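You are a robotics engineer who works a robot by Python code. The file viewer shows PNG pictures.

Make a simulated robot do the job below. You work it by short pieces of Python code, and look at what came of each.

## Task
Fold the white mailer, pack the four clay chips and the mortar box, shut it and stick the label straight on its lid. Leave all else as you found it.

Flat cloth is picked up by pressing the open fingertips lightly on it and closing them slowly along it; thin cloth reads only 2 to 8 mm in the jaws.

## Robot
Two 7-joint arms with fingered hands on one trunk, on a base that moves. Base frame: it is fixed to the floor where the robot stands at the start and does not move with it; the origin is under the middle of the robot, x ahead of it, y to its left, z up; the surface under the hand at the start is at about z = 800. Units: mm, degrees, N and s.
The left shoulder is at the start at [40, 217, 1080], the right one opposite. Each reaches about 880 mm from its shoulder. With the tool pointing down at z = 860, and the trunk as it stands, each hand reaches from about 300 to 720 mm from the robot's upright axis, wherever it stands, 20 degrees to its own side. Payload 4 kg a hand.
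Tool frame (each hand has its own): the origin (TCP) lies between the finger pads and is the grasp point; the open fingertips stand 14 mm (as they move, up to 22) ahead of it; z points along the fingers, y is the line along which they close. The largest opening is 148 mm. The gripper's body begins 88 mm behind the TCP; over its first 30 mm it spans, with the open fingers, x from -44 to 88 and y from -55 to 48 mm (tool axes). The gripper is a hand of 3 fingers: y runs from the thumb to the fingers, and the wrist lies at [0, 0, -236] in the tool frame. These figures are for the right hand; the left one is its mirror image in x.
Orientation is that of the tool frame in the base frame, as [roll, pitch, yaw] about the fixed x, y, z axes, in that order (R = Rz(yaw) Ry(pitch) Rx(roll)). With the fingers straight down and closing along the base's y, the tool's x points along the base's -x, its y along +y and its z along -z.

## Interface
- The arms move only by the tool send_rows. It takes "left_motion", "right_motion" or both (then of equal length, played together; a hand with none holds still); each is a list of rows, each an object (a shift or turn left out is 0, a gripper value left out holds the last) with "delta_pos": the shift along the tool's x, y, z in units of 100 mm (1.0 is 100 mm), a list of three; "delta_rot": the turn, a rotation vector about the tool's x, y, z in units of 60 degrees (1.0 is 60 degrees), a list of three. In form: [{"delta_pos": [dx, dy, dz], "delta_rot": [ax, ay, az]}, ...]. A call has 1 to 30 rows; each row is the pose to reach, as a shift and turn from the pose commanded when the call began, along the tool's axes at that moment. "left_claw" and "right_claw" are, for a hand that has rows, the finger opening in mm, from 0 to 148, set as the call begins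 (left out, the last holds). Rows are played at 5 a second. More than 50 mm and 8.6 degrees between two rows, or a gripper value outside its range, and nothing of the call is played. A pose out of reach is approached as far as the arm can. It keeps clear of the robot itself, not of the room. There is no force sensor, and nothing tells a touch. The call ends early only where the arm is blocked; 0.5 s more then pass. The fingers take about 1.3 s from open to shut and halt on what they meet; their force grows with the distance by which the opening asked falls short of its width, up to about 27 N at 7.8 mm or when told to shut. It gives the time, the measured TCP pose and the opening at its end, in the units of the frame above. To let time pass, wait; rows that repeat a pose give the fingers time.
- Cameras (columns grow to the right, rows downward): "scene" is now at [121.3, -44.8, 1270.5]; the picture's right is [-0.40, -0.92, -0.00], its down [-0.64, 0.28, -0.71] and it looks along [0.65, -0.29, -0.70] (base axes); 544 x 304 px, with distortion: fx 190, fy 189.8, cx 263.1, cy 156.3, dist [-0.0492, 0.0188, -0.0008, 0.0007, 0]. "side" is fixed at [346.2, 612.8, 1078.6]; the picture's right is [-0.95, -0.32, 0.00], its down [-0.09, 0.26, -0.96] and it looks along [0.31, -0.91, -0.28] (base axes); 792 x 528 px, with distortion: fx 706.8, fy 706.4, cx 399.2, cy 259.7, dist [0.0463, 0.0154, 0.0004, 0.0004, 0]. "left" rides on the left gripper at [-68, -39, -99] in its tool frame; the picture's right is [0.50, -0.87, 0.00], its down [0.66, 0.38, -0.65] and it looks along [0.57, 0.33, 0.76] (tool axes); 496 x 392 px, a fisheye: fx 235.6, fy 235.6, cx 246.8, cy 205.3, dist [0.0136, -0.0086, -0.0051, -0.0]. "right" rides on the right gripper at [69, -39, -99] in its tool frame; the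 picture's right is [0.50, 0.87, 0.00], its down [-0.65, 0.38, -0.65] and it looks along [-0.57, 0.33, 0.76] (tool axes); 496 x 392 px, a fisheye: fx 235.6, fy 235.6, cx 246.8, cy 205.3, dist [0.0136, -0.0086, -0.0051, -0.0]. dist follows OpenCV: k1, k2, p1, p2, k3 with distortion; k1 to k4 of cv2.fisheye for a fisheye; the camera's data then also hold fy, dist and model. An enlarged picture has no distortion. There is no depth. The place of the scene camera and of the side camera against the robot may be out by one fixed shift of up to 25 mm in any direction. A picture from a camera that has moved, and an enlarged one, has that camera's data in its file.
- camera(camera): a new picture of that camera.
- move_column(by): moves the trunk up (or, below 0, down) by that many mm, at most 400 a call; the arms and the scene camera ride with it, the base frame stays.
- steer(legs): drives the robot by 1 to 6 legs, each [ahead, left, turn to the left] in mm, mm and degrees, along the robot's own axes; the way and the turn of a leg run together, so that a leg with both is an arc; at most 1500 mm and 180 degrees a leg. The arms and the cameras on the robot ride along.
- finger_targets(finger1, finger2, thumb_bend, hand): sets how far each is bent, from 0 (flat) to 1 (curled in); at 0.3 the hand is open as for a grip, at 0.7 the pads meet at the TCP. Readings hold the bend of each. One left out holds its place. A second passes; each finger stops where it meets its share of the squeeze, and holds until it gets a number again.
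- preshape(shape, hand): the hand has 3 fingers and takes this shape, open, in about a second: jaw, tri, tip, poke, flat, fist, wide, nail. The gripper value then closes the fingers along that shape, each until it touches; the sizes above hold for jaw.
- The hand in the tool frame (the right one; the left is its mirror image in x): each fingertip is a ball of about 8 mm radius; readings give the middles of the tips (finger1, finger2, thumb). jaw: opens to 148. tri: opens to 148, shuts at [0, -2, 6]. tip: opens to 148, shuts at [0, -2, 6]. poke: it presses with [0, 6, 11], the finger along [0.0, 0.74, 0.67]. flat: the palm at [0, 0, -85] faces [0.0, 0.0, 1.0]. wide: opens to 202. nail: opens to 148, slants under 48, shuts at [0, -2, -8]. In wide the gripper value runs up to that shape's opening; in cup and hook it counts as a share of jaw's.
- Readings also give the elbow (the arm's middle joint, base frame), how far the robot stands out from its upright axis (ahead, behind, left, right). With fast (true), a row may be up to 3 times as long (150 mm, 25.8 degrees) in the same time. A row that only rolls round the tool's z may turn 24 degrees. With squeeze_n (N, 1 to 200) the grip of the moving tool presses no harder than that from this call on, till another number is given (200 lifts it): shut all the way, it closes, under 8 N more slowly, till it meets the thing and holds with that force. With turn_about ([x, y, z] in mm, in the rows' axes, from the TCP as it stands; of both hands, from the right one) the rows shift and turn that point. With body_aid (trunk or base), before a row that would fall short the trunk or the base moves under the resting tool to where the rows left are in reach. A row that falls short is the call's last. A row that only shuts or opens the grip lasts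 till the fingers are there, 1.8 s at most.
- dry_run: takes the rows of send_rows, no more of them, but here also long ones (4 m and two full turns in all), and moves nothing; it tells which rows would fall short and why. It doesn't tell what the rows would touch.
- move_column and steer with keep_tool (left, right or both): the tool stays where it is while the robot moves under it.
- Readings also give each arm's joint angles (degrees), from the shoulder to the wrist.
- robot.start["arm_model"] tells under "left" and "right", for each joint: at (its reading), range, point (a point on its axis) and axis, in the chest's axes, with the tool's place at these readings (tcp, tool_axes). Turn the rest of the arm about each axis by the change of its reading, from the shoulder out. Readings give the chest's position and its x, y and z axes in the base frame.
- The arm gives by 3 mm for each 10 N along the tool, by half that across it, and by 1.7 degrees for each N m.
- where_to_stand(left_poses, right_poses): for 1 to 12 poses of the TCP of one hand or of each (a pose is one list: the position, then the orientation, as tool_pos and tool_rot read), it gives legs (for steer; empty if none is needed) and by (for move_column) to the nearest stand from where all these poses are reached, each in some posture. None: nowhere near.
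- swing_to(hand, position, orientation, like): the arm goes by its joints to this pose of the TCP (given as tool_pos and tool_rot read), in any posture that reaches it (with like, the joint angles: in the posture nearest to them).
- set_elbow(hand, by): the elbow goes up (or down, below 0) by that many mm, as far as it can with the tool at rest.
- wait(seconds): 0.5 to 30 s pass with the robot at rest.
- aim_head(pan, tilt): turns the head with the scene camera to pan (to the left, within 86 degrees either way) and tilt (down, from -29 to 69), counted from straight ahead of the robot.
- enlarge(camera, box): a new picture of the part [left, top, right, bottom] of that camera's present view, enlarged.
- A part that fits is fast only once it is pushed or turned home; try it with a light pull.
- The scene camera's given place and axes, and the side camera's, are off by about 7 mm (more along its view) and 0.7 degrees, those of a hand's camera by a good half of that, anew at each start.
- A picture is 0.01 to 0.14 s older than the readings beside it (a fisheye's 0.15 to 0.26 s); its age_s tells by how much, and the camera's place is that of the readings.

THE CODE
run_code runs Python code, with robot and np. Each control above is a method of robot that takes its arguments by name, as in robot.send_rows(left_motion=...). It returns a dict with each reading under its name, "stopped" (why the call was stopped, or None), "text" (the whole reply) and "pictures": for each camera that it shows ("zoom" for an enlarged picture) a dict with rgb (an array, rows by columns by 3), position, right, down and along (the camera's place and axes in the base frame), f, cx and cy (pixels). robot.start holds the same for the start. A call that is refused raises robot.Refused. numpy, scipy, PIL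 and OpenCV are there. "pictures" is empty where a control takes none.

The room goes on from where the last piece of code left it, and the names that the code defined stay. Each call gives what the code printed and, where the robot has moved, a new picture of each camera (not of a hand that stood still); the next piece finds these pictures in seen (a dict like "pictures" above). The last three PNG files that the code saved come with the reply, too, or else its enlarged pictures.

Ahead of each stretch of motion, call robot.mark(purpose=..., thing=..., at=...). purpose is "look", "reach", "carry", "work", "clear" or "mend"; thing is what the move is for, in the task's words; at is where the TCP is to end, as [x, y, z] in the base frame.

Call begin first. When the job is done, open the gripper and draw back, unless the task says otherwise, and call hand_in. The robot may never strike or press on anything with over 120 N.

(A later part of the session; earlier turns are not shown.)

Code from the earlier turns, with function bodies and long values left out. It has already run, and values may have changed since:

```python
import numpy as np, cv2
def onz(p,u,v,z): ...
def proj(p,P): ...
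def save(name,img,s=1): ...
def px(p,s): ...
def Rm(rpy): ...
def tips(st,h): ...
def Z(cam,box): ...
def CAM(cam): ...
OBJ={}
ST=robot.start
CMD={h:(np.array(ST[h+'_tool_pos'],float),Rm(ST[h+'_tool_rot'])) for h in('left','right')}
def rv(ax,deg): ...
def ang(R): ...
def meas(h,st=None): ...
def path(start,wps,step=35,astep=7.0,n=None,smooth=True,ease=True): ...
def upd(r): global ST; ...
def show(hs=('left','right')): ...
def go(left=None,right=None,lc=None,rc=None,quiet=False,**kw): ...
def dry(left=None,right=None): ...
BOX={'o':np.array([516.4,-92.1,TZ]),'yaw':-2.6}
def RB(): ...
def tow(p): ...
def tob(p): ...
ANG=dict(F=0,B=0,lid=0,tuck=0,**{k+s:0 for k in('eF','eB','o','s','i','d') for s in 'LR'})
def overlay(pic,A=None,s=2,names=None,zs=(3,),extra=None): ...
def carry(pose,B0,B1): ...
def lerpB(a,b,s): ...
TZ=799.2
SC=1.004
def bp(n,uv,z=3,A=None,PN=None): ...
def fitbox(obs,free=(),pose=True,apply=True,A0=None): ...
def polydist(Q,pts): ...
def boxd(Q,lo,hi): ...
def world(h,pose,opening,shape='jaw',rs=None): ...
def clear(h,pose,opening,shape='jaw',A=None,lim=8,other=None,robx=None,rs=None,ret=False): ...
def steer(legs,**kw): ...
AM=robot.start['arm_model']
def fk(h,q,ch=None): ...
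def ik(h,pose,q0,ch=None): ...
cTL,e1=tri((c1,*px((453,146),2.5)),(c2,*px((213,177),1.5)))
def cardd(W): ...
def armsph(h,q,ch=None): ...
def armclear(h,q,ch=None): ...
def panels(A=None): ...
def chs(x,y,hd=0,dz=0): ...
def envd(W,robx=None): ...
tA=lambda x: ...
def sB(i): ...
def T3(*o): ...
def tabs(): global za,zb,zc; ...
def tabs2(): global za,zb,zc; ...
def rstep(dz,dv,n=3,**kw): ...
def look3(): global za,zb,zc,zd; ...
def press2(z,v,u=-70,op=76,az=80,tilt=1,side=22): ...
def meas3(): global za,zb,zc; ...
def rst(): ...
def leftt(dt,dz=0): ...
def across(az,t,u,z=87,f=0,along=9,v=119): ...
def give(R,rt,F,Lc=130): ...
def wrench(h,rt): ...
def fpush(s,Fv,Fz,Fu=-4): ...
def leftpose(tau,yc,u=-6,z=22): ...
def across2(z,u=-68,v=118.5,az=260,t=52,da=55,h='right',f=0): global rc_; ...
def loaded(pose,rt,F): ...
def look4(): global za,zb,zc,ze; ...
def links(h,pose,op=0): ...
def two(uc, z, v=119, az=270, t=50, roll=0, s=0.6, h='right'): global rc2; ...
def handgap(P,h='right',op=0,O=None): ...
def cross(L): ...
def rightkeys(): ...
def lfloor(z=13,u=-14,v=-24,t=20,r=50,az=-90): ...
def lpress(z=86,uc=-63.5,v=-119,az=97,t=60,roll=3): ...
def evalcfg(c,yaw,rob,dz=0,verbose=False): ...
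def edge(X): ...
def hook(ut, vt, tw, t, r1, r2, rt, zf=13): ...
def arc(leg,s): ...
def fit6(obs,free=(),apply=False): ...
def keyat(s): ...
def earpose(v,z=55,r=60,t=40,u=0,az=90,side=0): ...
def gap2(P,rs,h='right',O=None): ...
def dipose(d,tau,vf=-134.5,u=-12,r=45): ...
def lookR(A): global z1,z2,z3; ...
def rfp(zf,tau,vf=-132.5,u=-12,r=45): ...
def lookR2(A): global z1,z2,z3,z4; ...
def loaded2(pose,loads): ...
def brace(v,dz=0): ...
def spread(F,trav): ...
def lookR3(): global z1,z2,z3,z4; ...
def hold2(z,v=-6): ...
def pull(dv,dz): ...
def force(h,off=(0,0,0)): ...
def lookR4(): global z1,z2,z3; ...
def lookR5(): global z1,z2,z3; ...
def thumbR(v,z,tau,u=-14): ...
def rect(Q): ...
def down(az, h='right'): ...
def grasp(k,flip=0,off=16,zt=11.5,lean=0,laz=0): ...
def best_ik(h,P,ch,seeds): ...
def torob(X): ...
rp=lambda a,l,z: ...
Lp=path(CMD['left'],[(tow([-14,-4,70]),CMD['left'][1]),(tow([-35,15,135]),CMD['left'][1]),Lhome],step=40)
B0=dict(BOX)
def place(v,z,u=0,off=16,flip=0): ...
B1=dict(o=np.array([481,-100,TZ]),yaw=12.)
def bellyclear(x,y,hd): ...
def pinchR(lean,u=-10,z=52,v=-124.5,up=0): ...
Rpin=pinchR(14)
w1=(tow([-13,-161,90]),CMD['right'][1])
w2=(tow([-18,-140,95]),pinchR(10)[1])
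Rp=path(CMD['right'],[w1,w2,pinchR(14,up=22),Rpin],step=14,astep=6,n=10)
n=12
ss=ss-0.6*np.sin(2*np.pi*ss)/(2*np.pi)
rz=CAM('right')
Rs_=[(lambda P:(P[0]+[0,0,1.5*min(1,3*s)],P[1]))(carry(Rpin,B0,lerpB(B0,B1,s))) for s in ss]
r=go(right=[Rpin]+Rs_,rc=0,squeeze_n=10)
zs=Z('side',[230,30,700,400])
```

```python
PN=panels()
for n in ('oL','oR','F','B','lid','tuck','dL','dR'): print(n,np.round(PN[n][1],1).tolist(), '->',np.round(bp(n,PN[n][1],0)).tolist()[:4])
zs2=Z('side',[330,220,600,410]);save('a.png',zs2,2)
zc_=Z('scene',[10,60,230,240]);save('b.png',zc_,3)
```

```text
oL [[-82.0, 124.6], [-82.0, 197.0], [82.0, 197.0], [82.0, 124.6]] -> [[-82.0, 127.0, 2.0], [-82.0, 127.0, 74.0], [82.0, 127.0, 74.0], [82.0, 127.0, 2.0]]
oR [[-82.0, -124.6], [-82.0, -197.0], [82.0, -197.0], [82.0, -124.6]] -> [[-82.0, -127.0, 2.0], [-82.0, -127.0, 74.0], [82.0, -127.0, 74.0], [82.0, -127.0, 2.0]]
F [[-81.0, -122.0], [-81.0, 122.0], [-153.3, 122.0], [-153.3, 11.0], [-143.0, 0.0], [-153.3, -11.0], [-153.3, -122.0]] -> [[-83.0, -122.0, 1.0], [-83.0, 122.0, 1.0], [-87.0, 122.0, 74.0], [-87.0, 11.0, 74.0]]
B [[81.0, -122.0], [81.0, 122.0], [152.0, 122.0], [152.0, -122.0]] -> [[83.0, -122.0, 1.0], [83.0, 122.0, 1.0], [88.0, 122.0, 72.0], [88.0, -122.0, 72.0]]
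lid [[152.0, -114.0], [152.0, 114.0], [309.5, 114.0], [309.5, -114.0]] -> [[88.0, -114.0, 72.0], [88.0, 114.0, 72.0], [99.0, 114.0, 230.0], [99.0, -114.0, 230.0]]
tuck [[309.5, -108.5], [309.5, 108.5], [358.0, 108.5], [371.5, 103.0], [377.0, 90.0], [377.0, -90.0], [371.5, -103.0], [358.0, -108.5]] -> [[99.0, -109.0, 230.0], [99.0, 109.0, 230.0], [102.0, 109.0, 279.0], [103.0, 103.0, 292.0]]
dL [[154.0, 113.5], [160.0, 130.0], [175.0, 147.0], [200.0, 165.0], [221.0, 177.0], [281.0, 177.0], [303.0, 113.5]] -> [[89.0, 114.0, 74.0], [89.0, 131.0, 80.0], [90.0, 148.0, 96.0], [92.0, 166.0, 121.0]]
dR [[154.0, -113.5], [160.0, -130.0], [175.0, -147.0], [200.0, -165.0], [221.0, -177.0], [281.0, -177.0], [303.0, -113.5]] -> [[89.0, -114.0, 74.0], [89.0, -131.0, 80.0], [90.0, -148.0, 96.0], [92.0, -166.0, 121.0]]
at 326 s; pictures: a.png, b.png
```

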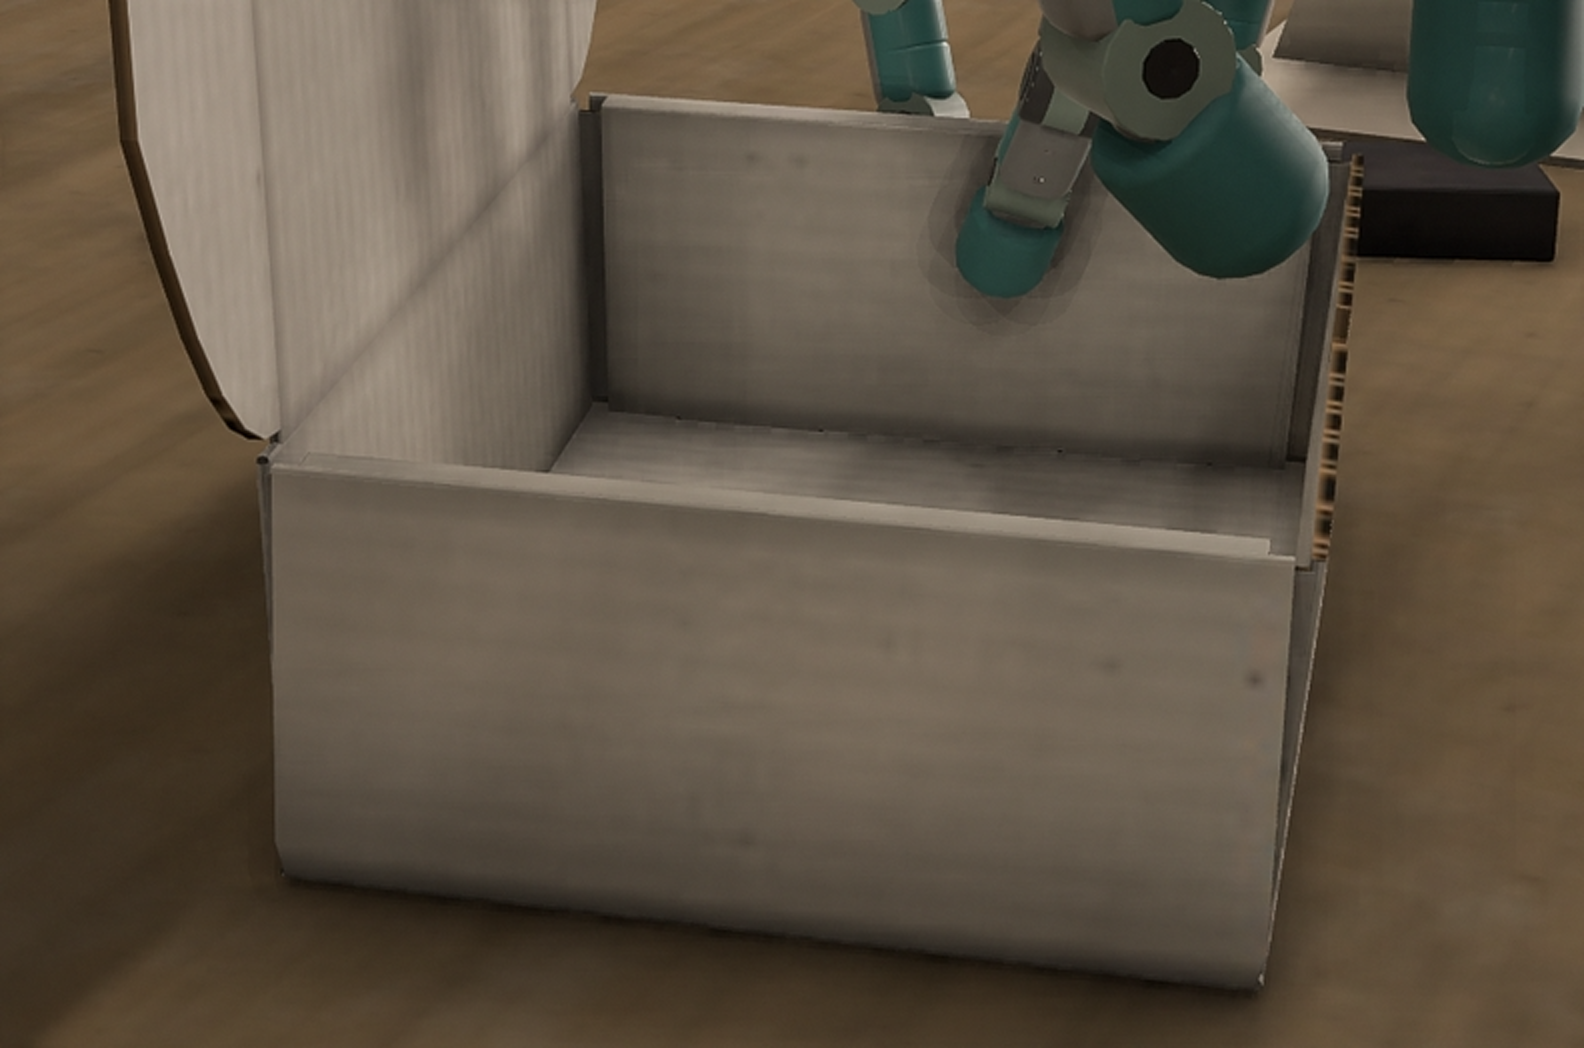

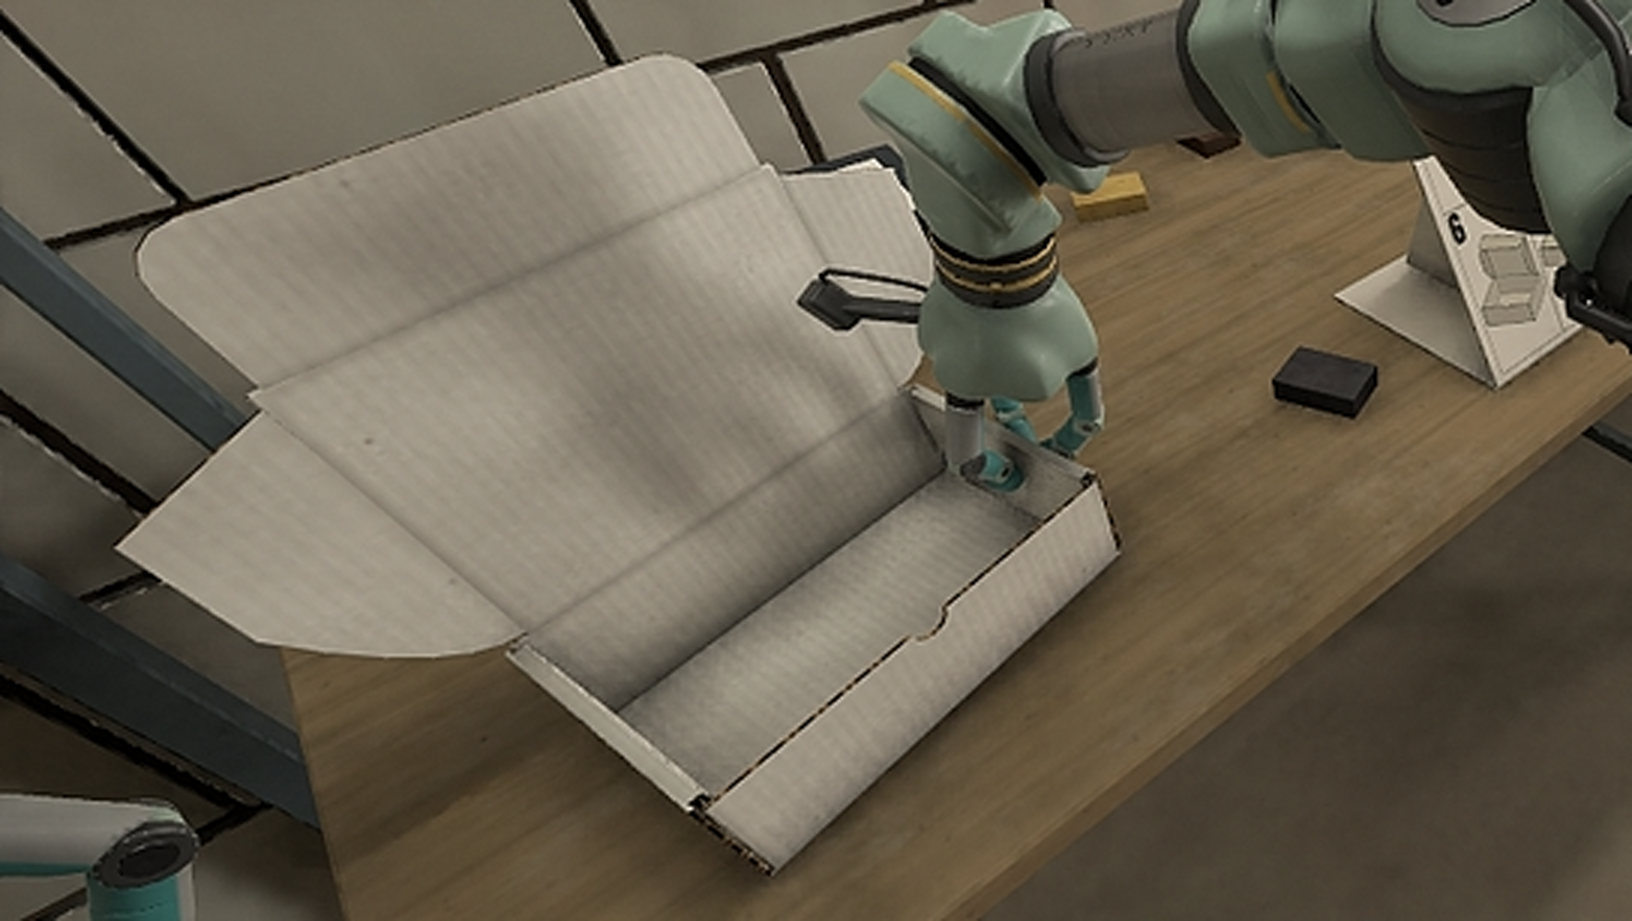

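```python
obs=[(zs2,2,(272,465),'oL',(82,197),0),(zs2,2,(1295,558),'oL',(-82,197),0),(zs2,2,(283,876),'oL',(82,124.6),0),(zs2,2,(1262,988),'oL',(-82,124.6),0),(zs2,2,(590,94),'oR',(82,-197),0),(zs2,2,(1343,143),'oR',(-82,-197),0),
(zc_,3,(507,653),'oL',(82,197),0),(zc_,3,(686,810),'oL',(-82,197),0),(zc_,3,(248,396),'lid',(309.5,114),3),(zc_,3,(767,164),'lid',(309.5,-114),3),(zc_,3,(775,875),'F',(-81,122),0),(zc_,3,(1120,552),'F',(-81,-122),0)]
ANG['tv']=126.
A=fitbox(obs,free=('tilt','lid'),apply=False)
A=fitbox(obs[:6],free=('tilt',),apply=False)
A=fitbox(obs[6:],free=('tilt',),apply=False)
```

```text
fit [ 499. -102.] yaw 4.29 {'tilt': np.float64(-0.7), 'lid': np.float64(-0.6)} res mm [2.1 0.7 2.2 1.2 2.4 0.4 1.8 0.7 0.6 2.3 5.3 3. ]
fit [499.4 -99.4] yaw 4.52 {'tilt': np.float64(-0.8)} res mm [1.7 1.6 0.9 0.1 0.7 1.1]
fit [ 496.8 -103. ] yaw 3.74 {'tilt': np.float64(-1.5)} res mm [1.  1.3 3.7 0.7 4.7 1. ]
at 326 s; pictures: none, as the robot has not moved
```

```python
BOX.update(o=np.array([499.,-101.,TZ]),yaw=4.3);ANG['tilt']=0;ANG['lid']=0;eu,ev,ez=RB().T
def obox(W,c,az,hl,hw,z0,z1):
    Q=(W-[c[0],c[1],0])@Rm([0,0,az]);return boxd(Q,[-hl,-hw,z0],[hl,hw,z1])
ITEM={k:[*rect(OBJ[k])] for k in('red','yellow','brown','mortar','black')}
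HT={'red':19,'yellow':19,'brown':19,'black':19,'mortar':24};ZB_={k:TZ for k in HT}
def obst(W,skip=(),PN=None,robx=None):
    D=envd(W,robx);D['card']=cardd(W)
    D['disp']=np.minimum(obox(W,(899,-348),-12,56,59,TZ,874),obox(W,(868,-341),-13,56,38,872,875))
    for k,(c,a,l,w) in ITEM.items(): D[k]=obox(W,c,a,l/2,w/2,ZB_[k],ZB_[k]+HT[k])
    Bq=tob(W)/SC
    for n,(T,pts) in (PN or panels()).items():
        if not n.startswith('slot') and not n.startswith('e'): D[n]=polydist((Bq-T[:3,3])@T[:3,:3],pts)
    return {k:v for k,v in D.items() if k not in skip}
def least(W,r,nm=None,skip=(),n=2,PN=None,robx=None):
    out=[]
    for k,d in obst(W,skip,PN,robx).items():
        d=d-r;i=d.argmin();out.append((round(float(d[i])),k+(':'+nm[i] if nm is not None else '')))
    return ' '.join('%s=%d'%(b,a) for a,b in sorted(out)[:n])
def track(h,poses,q,ch=None):
    Q=[]
    for i,P in enumerate(poses):
        q,e=ik(h,P,q,ch[i] if isinstance(ch,list) else ch);Q.append((q,e))
    return Q
def report(h,poses,q,op,ch=None,skip=(),rs=None,robx=None,every=1,PN=None,shape='jaw'):
    Q=track(h,poses,q,ch)
    for i,(P,(q,e)) in enumerate(zip(poses,Q)):
        if i%every and i<len(poses)-1: continue
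        c=ch[i] if isinstance(ch,list) else ch;rb=robx[i] if isinstance(robx,list) else robx
        W,r,nm=world(h,P,op,shape,rs);Wa,ra=armsph(h,q,c)
        print(i,P[0].round().astype(int),q.round().astype(int),'e%.0f'%e,'elb z',int(fk(h,q,c)[2][3][2]),'|',least(W,r,nm,skip,PN=PN,robx=rb),'| arm',least(Wa,ra,None,('belly',),1,PN=PN))
    return Q[-1][0]
def place(v,z,u=2,off=16,az=0):
    R=down(BOX['yaw']+az);return (tow([u,v,z])-R@np.array([0,-off,6.]),R)
for v in (-42,42):
    for u in (-4,2,8):
        P=place(v,14.5,u);W,r,nm=world('right',P,0,rs=[38,38,55]);print(v,u,least(W,r,nm,('table','base'),4))
Rwait=(np.array([495,-275,960.]),down(-95))
up_=path(CMD['right'],[(CMD['right'][0]+[-8,-2,45],CMD['right'][1]),Rwait],step=30)
q=report('right',up_,ST['right_joint angles'],50)
S1=np.array([30,-480,70.]);S0_=np.array(ST['robot x, y, heading']);DZ=130
ch=[chs(*S0_,DZ*s) for s in(0.33,0.66,1)]+[chs(*(S0_+(S1-S0_)*s),DZ) for s in np.linspace(0.1,1,10)]
rb=[tuple(S0_)]*3+[tuple(S0_+(S1-S0_)*s) for s in np.linspace(0.1,1,10)]
q=report('right',[Rwait]*13,q,50,ch,robx=rb);qw=q
```

```text
-42 -4 iR:f1_1=13 sR:f1_1=15 F:f2_1=19 oR:f1_1=19
-42 2 iR:f1_1=13 sR:f1_1=15 oR:f1_1=19 lid:palm=22
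-42 8 iR:f1_1=13 sR:f1_1=15 lid:palm=16 oR:f1_1=19
42 -4 iL:f0_1=13 sL:f0_1=15 F:f2_1=19 oL:f0_1=19
42 2 iL:f0_1=13 sL:f0_1=15 oL:f0_1=19 lid:palm=22
42 8 iL:f0_1=13 sL:f0_1=15 lid:palm=16 oL:f0_1=19
0 [ 494 -228  873] [ 106    3 -122   60  -79   69 -103] e0 elb z 1170 | oR:tip0=4 sR:tip0=4 | arm tuck=120
1 [ 490 -230  895] [ 109    4 -122   61  -79   71 -104] e0 elb z 1184 | oR:tip1=15 sR:tip1=15 | arm tuck=128
2 [ 490 -235  919] [ 110    1 -123   54  -77   79 -107] e0 elb z 1192 | oR:tip1=33 sR:tip1=33 | arm tuck=122
3 [ 491 -248  939] [ 110   -4 -126   41  -76   92 -114] e0 elb z 1187 | tuck:cam=35 lid:cam=44 | arm tuck=117
4 [ 493 -263  953] [ 105  -11 -131   18  -79  109 -129] e0 elb z 1157 | tuck:cam=28 lid:cam=41 | arm tuck=117
5 [ 495 -275  960] [ 104  -13 -133   11  -81  114 -132] e9 elb z 1146 | tuck:cam=30 lid:cam=44 | arm tuck=125
0 [ 495 -275  960] [ 100  -14 -132   11  -80  110 -129] e6 elb z 1164 | tuck:cam=30 lid:cam=44 | arm tuck=123
1 [ 495 -275  960] [  96  -14 -132   11  -80  105 -127] e4 elb z 1183 | tuck:cam=30 lid:cam=44 | arm tuck=121
2 [ 495 -275  960] [  92  -14 -131   11  -80  100 -125] e4 elb z 1202 | tuck:cam=30 lid:cam=44 | arm tuck=121
3 [ 495 -275  960] [ 103    7 -127   57  -82   82  -89] e0 elb z 1278 | tuck:cam=30 lid:cam=44 | arm tuck=117
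4 [ 495 -275  960] [ 108   19 -128   78  -85   75  -70] e0 elb z 1305 | tuck:cam=30 lid:cam=44 | arm tuck=117
5 [ 495 -275  960] [ 112   27 -131   92  -88   72  -53] e0 elb z 1321 | tuck:cam=30 lid:cam=44 | arm tuck=117
6 [ 495 -275  960] [ 115   34 -133  103  -92   70  -38] e0 elb z 1329 | tuck:cam=30 lid:cam=44 | arm tuck=117
7 [ 495 -275  960] [ 118   40 -135  112  -96   69  -25] e0 elb z 1332 | tuck:cam=30 lid:cam=44 | arm tuck=117
8 [ 495 -275  960] [ 121   46 -137  118 -100   70  -13] e0 elb z 1332 | tuck:cam=30 lid:cam=44 | arm tuck=117
9 [ 495 -275  960] [ 123   51 -139  123 -103   71   -4] e0 elb z 1328 | tuck:cam=30 lid:cam=44 | arm tuck=117
10 [ 495 -275  960] [ 126   56 -142  126 -106   74    4] e0 elb z 1321 | tuck:cam=30 lid:cam=44 | arm tuck=117
11 [ 495 -275  960] [ 129   62 -144  128 -108   77   10] e0 elb z 1311 | tuck:cam=30 lid:cam=44 | arm tuck=117
12 [ 495 -275  960] [ 133   68 -147  128 -111   81   13] e0 elb z 1295 | tuck:cam=30 lid:cam=44 | arm tuck=117
at 326 s; pictures: none, as the robot has not moved
```

```python
Rwait=(np.array([465,-268,905.]),rv([0,1,0],-10)@down(-90))
up_=path(CMD['right'],[(CMD['right'][0]+[-8,-2,36],CMD['right'][1]),Rwait],step=25)
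q=report('right',up_,ST['right_joint angles'],50)
S1=np.array([30,-480,70.])
ch=[chs(*S0_,DZ*s) for s in(0.33,0.66,1)]+[chs(*(S0_+(S1-S0_)*s),DZ) for s in np.linspace(0.1,1,10)]
qw=report('right',[Rwait]*13,q,50,ch,robx=rb,every=4)
chP=chs(*S1,DZ)
def lift(P,dz,dx=(0,0)): return (P[0]+[dx[0],dx[1],dz],P[1])
def gaz(P): y=P[1][:,1];return np.degrees(np.arctan2(y[1],y[0]))
G={'red':grasp('red',0),'yellow':grasp('yellow',1),'brown':grasp('brown',0,lean=6,laz=165),'mortar':grasp('mortar',0,zt=13)}
print({k:round(gaz(P)) for k,P in G.items()})
def via(u,v,z,az): return (tow([u,v,z]),down(az))
q=qw
pr=path(Rwait,[(np.array([560,-370,895.]),down(-115)),lift(G['red'],55),G['red']],step=45,astep=8);print('reach red',len(pr))
q=report('right',pr,q,90,chP,('table','red'),robx=tuple(S1),every=2)
Pl=place(42,14.5)
pc=path(G['red'],[(G['red'][0]+[-5,-5,35],down(-128)),via(60,-290,100,-85),via(0,-190,118,-40),via(8,-40,112,-2),lift(Pl,60),Pl],step=45,astep=8);print('carry',len(pc))
q=report('right',pc,q,60,chP,('table','red','base'),robx=tuple(S1),every=2)
pr=path(Pl,[lift(Pl,55),via(8,-40,108,0),via(0,-190,112,-8),via(70,-330,100,-18),lift(G['yellow'],55),G['yellow']],step=45,astep=8);print('reach yellow',len(pr))
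q=report('right',pr,q,90,chP,('table','red','yellow','base'),robx=tuple(S1),every=2)
```

```text
0 [ 495 -228  875] [ 106    3 -122   60  -79   69 -104] e0 elb z 1170 | oR:tip0=5 sR:tip0=5 | arm tuck=119
1 [ 488 -231  894] [ 109    4 -122   61  -79   71 -103] e0 elb z 1185 | oR:tip1=15 sR:tip1=15 | arm tuck=128
2 [ 476 -249  903] [ 110    5 -124   62  -78   74  -98] e0 elb z 1195 | iR:tip2=15 sR:tip2=15 | arm tuck=137
3 [ 465 -268  905] [ 111    6 -125   62  -78   75  -96] e0 elb z 1199 | oR:tip2=17 sR:tip2=17 | arm tuck=148
0 [ 465 -268  905] [ 107    5 -126   63  -80   71  -93] e0 elb z 1216 | oR:tip2=17 sR:tip2=17 | arm tuck=148
4 [ 465 -268  905] [ 108   22 -135   97  -99   54  -45] e0 elb z 1302 | oR:tip2=17 sR:tip2=17 | arm tuck=148
8 [ 465 -268  905] [ 114   41 -140  130 -127   67   12] e0 elb z 1309 | oR:tip2=17 sR:tip2=17 | arm tuck=148
12 [ 465 -268  905] [ 117   57 -144  135 -130   79   35] e0 elb z 1288 | oR:tip2=17 sR:tip2=17 | arm tuck=140
{'red': -132, 'yellow': -31, 'brown': -100, 'mortar': -144}
reach red 13
0 [ 473 -288  905] [ 119   62 -146  136 -131   79   34] e0 elb z 1281 | oR:tip2=17 sR:tip2=17 | arm card=136
2 [ 497 -329  903] [ 123   76 -147  137 -133   86   26] e0 elb z 1247 | dR:cam=37 oR:tip2=46 | arm card=109
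4 [ 537 -365  898] [ 127   93 -143  132 -133   96   12] e0 elb z 1193 | dR:f2_1=45 black:tip1=82 | arm card=76
6 [ 600 -363  891] [ 128   95 -142  117 -128   94    6] e0 elb z 1185 | dR:f2_1=34 lid:f2_1=92 | arm card=72
8 [ 677 -341  881] [ 123   86 -144   98 -114   82    5] e0 elb z 1216 | dR:palm=48 disp:f2_2=98 | arm card=90
10 [ 691 -336  860] [ 117   82 -144   93 -108   74    9] e0 elb z 1221 | dR:f1_0=52 disp:f2_1=79 | arm dR=84
12 [ 691 -336  817] [ 107   78 -144   89 -102   62   12] e0 elb z 1216 | disp:cam=43 dR:wrist=58 | arm dR=60
carry 26
0 [ 688 -339  842] [ 113   81 -144   92 -107   70    9] e0 elb z 1218 | dR:palm=57 disp:cam=66 | arm dR=73
2 [ 677 -347  864] [ 119   86 -143   97 -113   78    1] e0 elb z 1213 | dR:palm=55 disp:cam=90 | arm dR=85
4 [ 654 -360  878] [ 122   91 -140  105 -121   87   -8] e0 elb z 1198 | dR:palm=51 lid:palm=110 | arm card=79
6 [ 620 -376  889] [ 122   97 -135  114 -127   94  -18] e0 elb z 1182 | dR:f2_1=41 lid:f2_1=101 | arm card=70
8 [ 584 -386  898] [ 120   99 -132  123 -131   99  -28] e0 elb z 1176 | dR:f2_1=48 lid:f2_1=107 | arm card=66
10 [ 554 -373  907] [ 119   96 -132  128 -130   99  -35] e0 elb z 1186 | dR:cam=24 lid:cam=80 | arm card=72
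12 [ 526 -334  915] [ 117   86 -133  130 -126   92  -39] e0 elb z 1215 | dR:cam=31 lid:cam=43 | arm card=90
14 [ 513 -287  917] [ 114   76 -132  126 -120   86  -48] e0 elb z 1240 | dR:f0_1=25 oR:tip2=42 | arm tuck=89
16 [ 511 -233  916] [ 111   66 -130  118 -115   81  -61] e0 elb z 1255 | iR:tip2=27 sR:tip2=27 | arm tuck=65
18 [ 510 -175  913] [ 108   57 -128  108 -109   77  -76] e0 elb z 1262 | iR:tip1=25 sR:tip1=25 | arm tuck=55
20 [ 511 -116  908] [ 104   48 -126   95 -103   76  -89] e0 elb z 1258 | lid:palm=36 tuck:palm=43 | arm tuck=48
22 [514 -60 885] [  98   40 -123   80  -99   75  -99] e0 elb z 1237 | lid:palm=27 tuck:wrist=32 | arm tuck=33
24 [514 -58 847] [  93   38 -123   77  -99   72 -100] e0 elb z 1213 | iL:f0_1=17 sL:f0_1=17 | arm tuck=25
25 [514 -58 820] [  90   37 -122   74  -99   69  -99] e0 elb z 1195 | iL:f0_1=13 sL:f0_1=15 | arm tuck=22
reach yellow 25
0 [514 -58 843] [  93   38 -123   76  -99   71 -100] e0 elb z 1210 | iL:f0_1=11 sL:f0_1=11 | arm tuck=25
2 [514 -59 878] [  97   39 -123   79  -99   75 -100] e0 elb z 1233 | iL:f0_2=19 sL:f0_2=19 | arm tuck=32
4 [ 511 -102  901] [ 102   46 -125   91 -102   76  -92] e0 elb z 1253 | lid:f0_1=34 F:tip2=41 | arm tuck=44
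6 [ 510 -165  908] [ 106   55 -127  106 -108   77  -84] e0 elb z 1259 | iR:tip1=20 sR:tip1=20 | arm tuck=52
8 [ 511 -236  911] [ 111   66 -131  118 -115   80  -78] e0 elb z 1254 | oR:tip2=22 sR:tip2=22 | arm tuck=63
10 [ 516 -310  911] [ 116   80 -134  128 -123   87  -79] e0 elb z 1230 | dR:f0_1=35 oR:tip0=46 | arm card=98
12 [ 557 -383  905] [ 116   98 -128  128 -131   99  -94] e0 elb z 1182 | dR:f0_1=54 lid:cam=96 | arm card=70
14 [ 612 -441  897] [ 112  109 -121  121 -133  102 -108] e0 elb z 1163 | dR:cam=65 black:tip2=120 | arm card=58
16 [ 689 -491  892] [ 110  111 -117  104 -130  101 -123] e0 elb z 1162 | disp:f0_2=107 dR:cam=130 | arm card=55
18 [ 759 -527  886] [ 111  109 -118   85 -126   98 -135] e0 elb z 1166 | disp:f0_2=97 brown:tip1=101 | arm card=60
20 [ 797 -545  878] [ 113  105 -123   72 -121   94 -140] e0 elb z 1169 | brown:tip1=80 wall:f0_1=97 | arm card=62
22 [ 803 -548  863] [ 115  104 -128   69 -117   90 -138] e0 elb z 1167 | brown:tip1=70 wall:f0_1=88 | arm card=61
24 [ 803 -548  817] [ 124  102 -146   64 -108   79 -136] e0 elb z 1159 | brown:f1_2=53 disp:cam=75 | arm card=56
at 326 s; pictures: none, as the robot has not moved
```

```python
def postures(h,P,ch,n=60,seed=0,sign=1):
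    rng=np.random.default_rng(seed);lim=np.array(AM[h]['range']);out=[]
    for i in range(n):
        q0=rng.uniform(lim[:,0],lim[:,1]);q0[5]=sign*abs(q0[5]);q,e=ik(h,P,q0,ch)
        if e<1 and q[5]*sign>0: out.append((fk(h,q,ch)[2][3],q))
    return sorted(out,key=lambda t:t[0][2])
for k in ('red','brown','mortar'):
    print(k)
    o=postures('right',G[k],chP,70)
    for el,q in o[::max(1,len(o)//10)]+o[-1:]: print('   ',el.round(),q.round().astype(int),armclear('right',q,chP)['card'])
```

```text
red
    [ 500. -509.  945.] [ 13  37  27  89 134 164 -77] -29
    [ 524. -545.  972.] [  9  46  19  89 164 145 -51] -37
    [ 558. -580. 1027.] [   5   58    5   89 -164  122  -24] -27
    [ 442. -222. 1107.] [  74    8  102   89   77   96 -108] 164
    [ 597. -589. 1125.] [  15   77  -29   89 -130   91    1] 35
    [ 608. -575. 1170.] [  53   82  -78   89 -116   77    8] 62
    [ 611. -566. 1189.] [  81   82 -111   89 -111   71   10] 74
    [ 483. -234. 1208.] [ 92  16 124  89  69  65 -99] 174
    [ 614. -545. 1220.] [ 109   78 -147   89 -101   61   13] 92
    [ 614. -537. 1230.] [-66 104  26  89 -97  58  13] 98
    [ 544. -313. 1289.] [109  32 147  89  43  33 -74] 169
    [ 544. -313. 1289.] [109  32 147  89  43  33 -74] 169
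    [ 563. -351. 1301.] [-66 141 -26  89  20  25 -54] 163
brown
    [ 529. -615.  998.] [   0   49   89   58  136  126 -144] -38
    [ 514. -670. 1011.] [ -17   51   78   58  164  121 -127] -49
    [ 509. -717. 1050.] [ -35   54   67   58 -164  107 -108] -39
    [ 509. -727. 1064.] [ -41   56   64   58 -155  103 -103] -28
    [ 607. -510. 1135.] [  65   62  126   58   73   81 -158] 45
    [ 525. -745. 1138.] [ -66   64   53   58 -117   79  -87] 32
    [ 532. -742. 1159.] [ 106  114 -129   58 -106   72  -84] 49
    [ 539. -737. 1174.] [  99  112 -130   58  -97   67  -83] 63
    [ 614. -534. 1185.] [  86   69  130   58   57   64 -151] 72
    [ 560. -709. 1213.] [  75  105 -128   58  -68   52  -85] 89
    [ 570. -691. 1226.] [  59  102 -123   58  -53   47  -90] 96
    [ 602. -609. 1236.] [ 143   80  114   58   11   43 -124] 102
    [ 595. -633. 1239.] [ 170   81   98   58   -6   41 -113] 104
    [ 595. -633. 1239.] [ 170   81   98   58   -6   41 -113] 104
mortar
    [ 483. -651.  965.] [  -9   42  109   72  111  153 -136] -60
    [ 434. -745.  993.] [-35  39  91  72 164 137 -97] -49
    [ 434. -745.  993.] [-35  39  91  72 164 137 -97] -49
    [ 425. -817. 1101.] [ -66   43   70   72 -136   99  -57] -42
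    [ 431. -822. 1125.] [ 108  136 -114   72 -126   91  -53] -17
    [ 609. -564. 1167.] [  72   72  131   72   66   78 -134] 60
    [ 609. -576. 1189.] [  85   75  126   72   61   70 -131] 74
    [ 608. -588. 1207.] [ 100   78  119   72   56   64 -127] 85
    [ 602. -610. 1230.] [ 127   80  101   72   48   56 -121] 98
    [ 590. -642. 1254.] [ 170   79   72   72   33   46 -110] 113
    [ 590. -642. 1254.] [ 170   79   72   72   33   46 -110] 113
    [ 574. -675. 1268.] [  20  104 -125   72   15   40  -96] 121
    [ 551. -713. 1273.] [  42  109 -132   72  -12   37  -77] 125
at 326 s; pictures: none, as the robot has not moved
```

```python
Rwait=(np.array([468,-262,903.]),rv([0,1,0],-10)@down(-90))
up_=[CMD['right']]+path(CMD['right'],[(CMD['right'][0]+[-8,-2,36],CMD['right'][1]),Rwait],step=25)
robot.mark(purpose='clear',thing='white mailer',at=[float(v) for v in Rwait[0]])
r=go(right=up_,rc=50,squeeze_n=10)
def column(by,**kw):
    e={h:(CMD[h][0]-meas(h)[0],CMD[h][1]@meas(h)[1].T) for h in CMD}
    r=upd(robot.move_column(by=by,**kw));print('column',r['stopped'],ST['chest position'],ST['t'])
    for h in CMD: p,R=meas(h);CMD[h]=(p+e[h][0],e[h][1]@R)
    return r
robot.mark(purpose='reach',thing='clay chips and mortar box (trunk up to reach over the card)',at=[float(v) for v in Rwait[0]+[0,0,190]])
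column(190)
ps=CAM('scene');save('a.png',overlay(ps,s=2.5,names=['F','oL','oR','lid','dL','dR','tuck']))
zi=Z('scene',[150,20,330,140]);save('b.png',zi,3)
show()
```

```text
t 328.9
right pos [ 465.1 -261.2  906.5] err [-2.9  0.8  3.5] aerr 0.2 open 50.6 q [112.0, 5.9, -124.6, 63.8, -78.9, 75.2, -94.7] 
   tips(box) [[-18.3, -175.5, 106.6], [-73.4, -170.9, 96.1], [-41.9, -124.5, 101.7]]
column None [-58.5, 85.2, 1271.0] 331.9
left pos [ 375.5  161.5 1173.6] err [-2.1  0.4 -1.4] aerr 0.2 open 44.0 q [117.6, 63.5, -92.7, 130.3, -108.5, 122.3, -28.9] 
   tips(box) [[-77.2, 285.9, 368.1], [-129.3, 284.6, 368.7], [-103.5, 240.9, 368.5]]
right pos [ 466.4 -260.6 1094.9] err [-2.9  0.8  3.5] aerr 0.2 open 50.6 q [112.4, 5.6, -125.6, 63.7, -77.8, 74.9, -95.0] 
   tips(box) [[-17.0, -175.0, 294.9], [-72.1, -170.4, 284.7], [-40.7, -124.0, 290.0]]
at 332 s; pictures: scene, right, left, side, a.png, b.png
```

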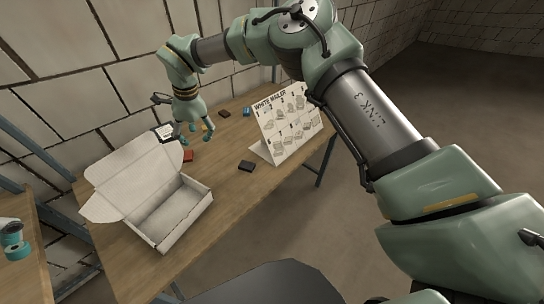

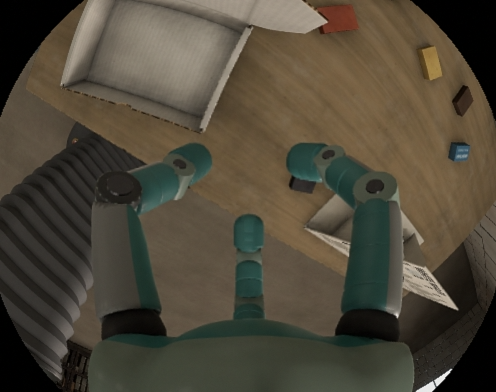

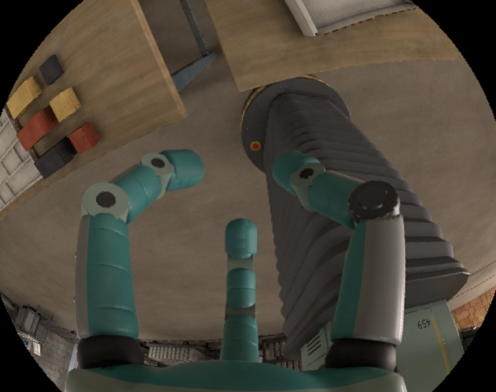

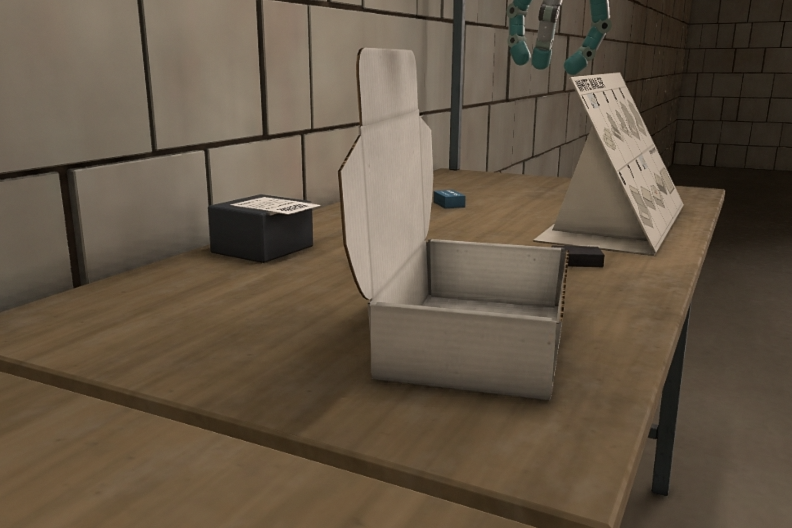

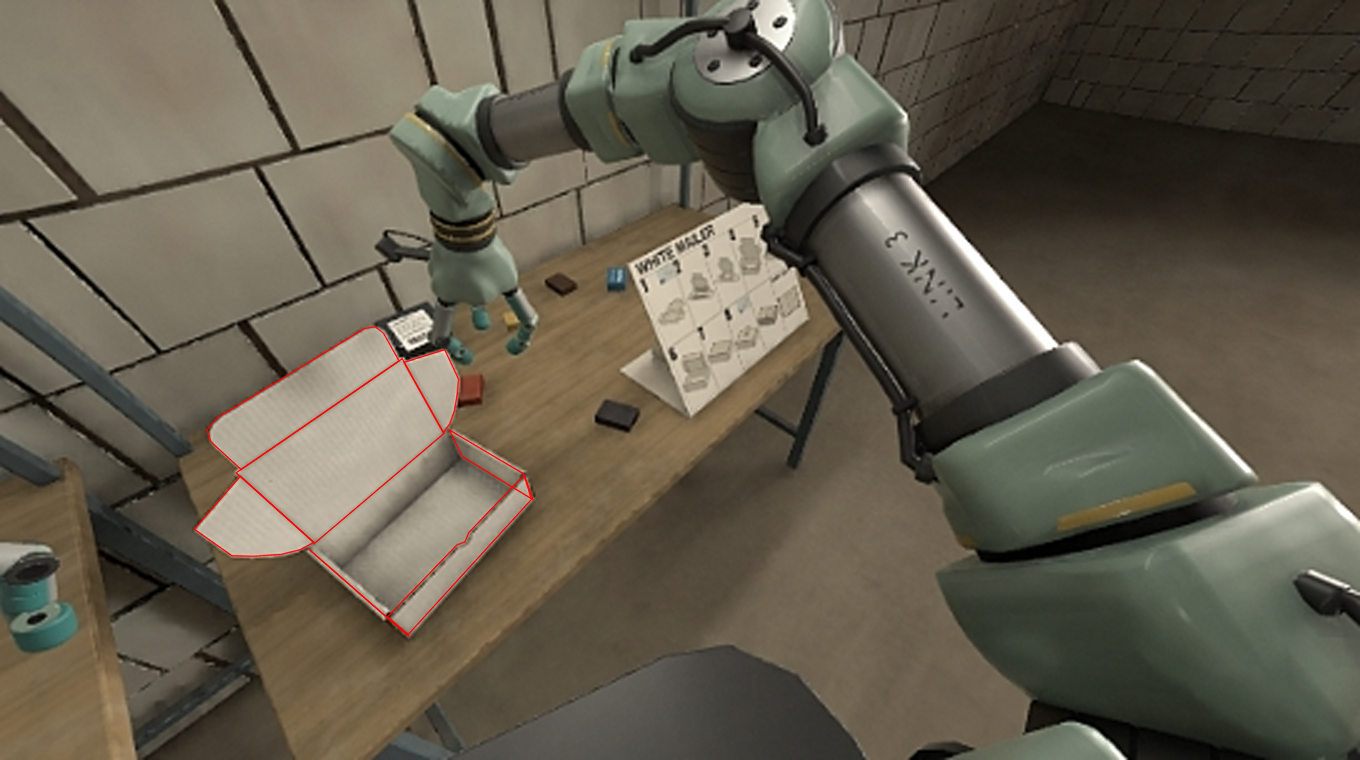

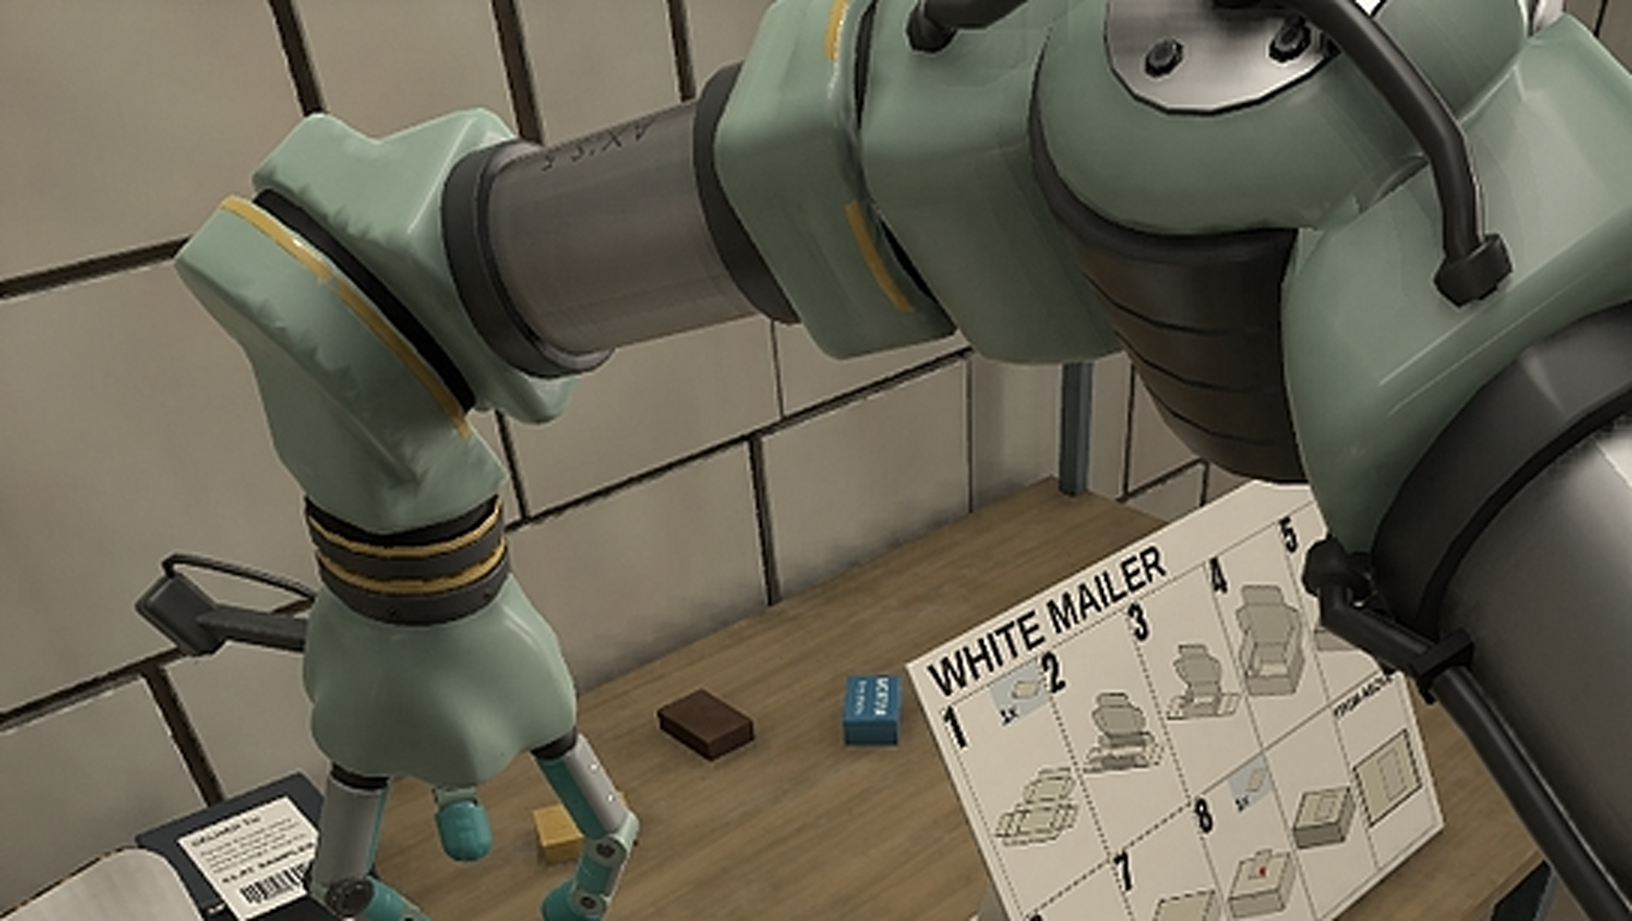

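```python
for p in ((600,683),(770,604),(1050,480)):
    X=onz(zi,*px(p,3),TZ);print('back edge',X.round(),'depth',-edge(X).round())
print('card TL',(proj(zi,cTL)[0]+.5)*3,'vs (907,664)')
for k in('brown','mortar','yellow'): print(k,((proj(zi,OBJ[k])+.5)*3).round().tolist())
S0_=np.array(ST['robot x, y, heading']);print(S0_,ST['stands out'],ST['right_elbow'],ST['left_elbow'])
DZ=190
for S1 in ([30,-480,70.],[30,-500,68.],[20,-500,65.],[10,-500,60.]):
    chP=chs(*S1,DZ);s='%s belly %d'%(S1,bellyclear(*S1))
    for k,P in list(G.items())+[('pl',place(42,14.5,-2)),('ph',place(42,110,-8))]:
        q,e=ik('right',P,[88,80,-115,80,-110,70,-60],chP);s+=' | %s %s e%.0f c%d'%(k,q.round().astype(int)[[0,1,2,3,6]],e,armclear('right',q,chP)['card'])
    print(s)
```

```text
back edge [ 950. -708.  799.] depth 717.0
back edge [ 923. -901.  799.] depth 717.0
back edge [  859. -1283.   799.] depth 707.0
card TL [897.8 667.5] vs (907,664)
brown [[651.0, 714.0], [698.0, 692.0], [747.0, 724.0], [702.0, 748.0]]
mortar [[844.0, 680.0], [895.0, 680.0], [892.0, 723.0], [839.0, 724.0]]
yellow [[527.0, 815.0], [619.0, 795.0], [629.0, 828.0], [537.0, 852.0]]
[-64.4  84.4 -30.6] [698.0, 276.0, 596.0, 306.0] [154.4, -307.9, 1390.0] [381.9, 438.7, 1358.5]
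[30, -480, 70.0] belly 44 | red [  74   76 -114   83   12] e0 c122 | yellow [  64   87 -122   56 -140] e0 c127 | brown [  51   89 -141   48 -111] e0 c128 | mortar [  38   95 -147   65 -101] e0 c145 | pl [  79   36 -114   68 -100] e0 c171 | ph [  90   40 -115   79  -99] e0 c189
[30, -500, 68.0] belly 39 | red [  73   71 -112   79   12] e0 c116 | yellow [  63   83 -116   56 -135] e0 c122 | brown [  66   90 -143   52  -95] e0 c131 | mortar [ 102  124 -135   69  -40] e0 c75 | pl [  78   29 -112   58 -106] e0 c160 | ph [  89   34 -114   71 -103] e0 c182
[20, -500, 65.0] belly 42 | red [  73   66 -110   74    7] e0 c111 | yellow [  61   78 -109   50 -138] e0 c113 | brown [  53   87 -124   47  -93] e0 c123 | mortar [ 104  119 -138   67  -40] e0 c75 | pl [  77   24 -111   51 -112] e0 c158 | ph [  88   29 -113   65 -108] e0 c180
[10, -500, 60.0] belly 42 | red [  73   58 -108   67    2] e0 c96 | yellow [  61   69 -104   41 -143] e0 c91 | brown [  50   81 -110   41  -89] e0 c103 | mortar [ 108  110 -145   65  -39] e0 c80 | pl [  75   14 -110   37 -123] e0 c161 | ph [  87   21 -112   55 -116] e0 c178
at 332 s; pictures: none, as the robot has not moved
```

```python
def leg(S0,S1):
    th=S1[2]-S0[2];d=Rm([0,0,-S0[2]-th/2])@np.array([S1[0]-S0[0],S1[1]-S0[1],0]);t=np.radians(th/2);k=t/np.sin(t) if abs(t)>1e-6 else 1
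    return [float(d[0]*k),float(d[1]*k),float(th)]
S1=np.array([24,-488,67.]);L_=leg(S0_,S1);print(L_)
robot.mark(purpose='reach',thing='clay chips and mortar box (step round to reach them)',at=[float(v) for v in meas('right')[0]])
steer([L_],keep_tool='right');print(ST['text'][:300])
upd(robot.aim_head(pan=-58,tilt=46))
show();print(ST['right_elbow'],ST['chest position'],'belly',bellyclear(*ST['robot x, y, heading']))
ps=CAM('scene');save('a.png',overlay(ps,s=2.5,names=['F','oL','oR','lid','dL','dR','tuck'],extra=np.vstack([OBJ[k] for k in HT])))
```

```text
[-107.31533288132238, -646.785957612282, 97.6]
steer None [16.5, -490.9, 65.3] 345.9
t: 345.9
left_tool_pos: [-104.1, -62.6, 1174.1]
left_tool_rot: [179.9, 0.0, -79.5]
left_opening: 44.0
left_shape: jaw
left_bend: [0.58, 0.58, 0.58]
left_fingertips: [[-26.4, 14.7, 6.3], [25.7, 13.7, 5.8], [0.2, -30.1, 5.8]]
left_joint angles: [117.7, 63.5, -92.8, 129.9, -108.6, 122.5, -29.2]
left_el
left pos [-103.6  -61.1 1174.7] err [-1.6  1.9 -0.8] aerr 0.2 open 44.0 q [117.7, 63.4, -92.8, 129.9, -108.6, 122.5, -29.3] 
   tips(box) [[-615.4, 109.6, 369.2], [-608.8, 57.9, 369.8], [-568.0, 88.0, 369.6]]
right pos [ 462.  -277.6 1096.8] err [-2.4  1.7  1.5] aerr 0.1 open 50.6 q [142.8, 48.7, -147.3, 130.6, -102.7, 79.7, 18.5] 
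   tips(box) [[-23.3, -192.5, 296.9], [-78.2, -186.1, 286.6], [-45.2, -140.8, 291.7]]
[538.3, -498.4, 1456.5] [16.1, -488.1, 1269.0] belly 48.1287992425978
at 347 s; pictures: scene, right, left, side, a.png
```

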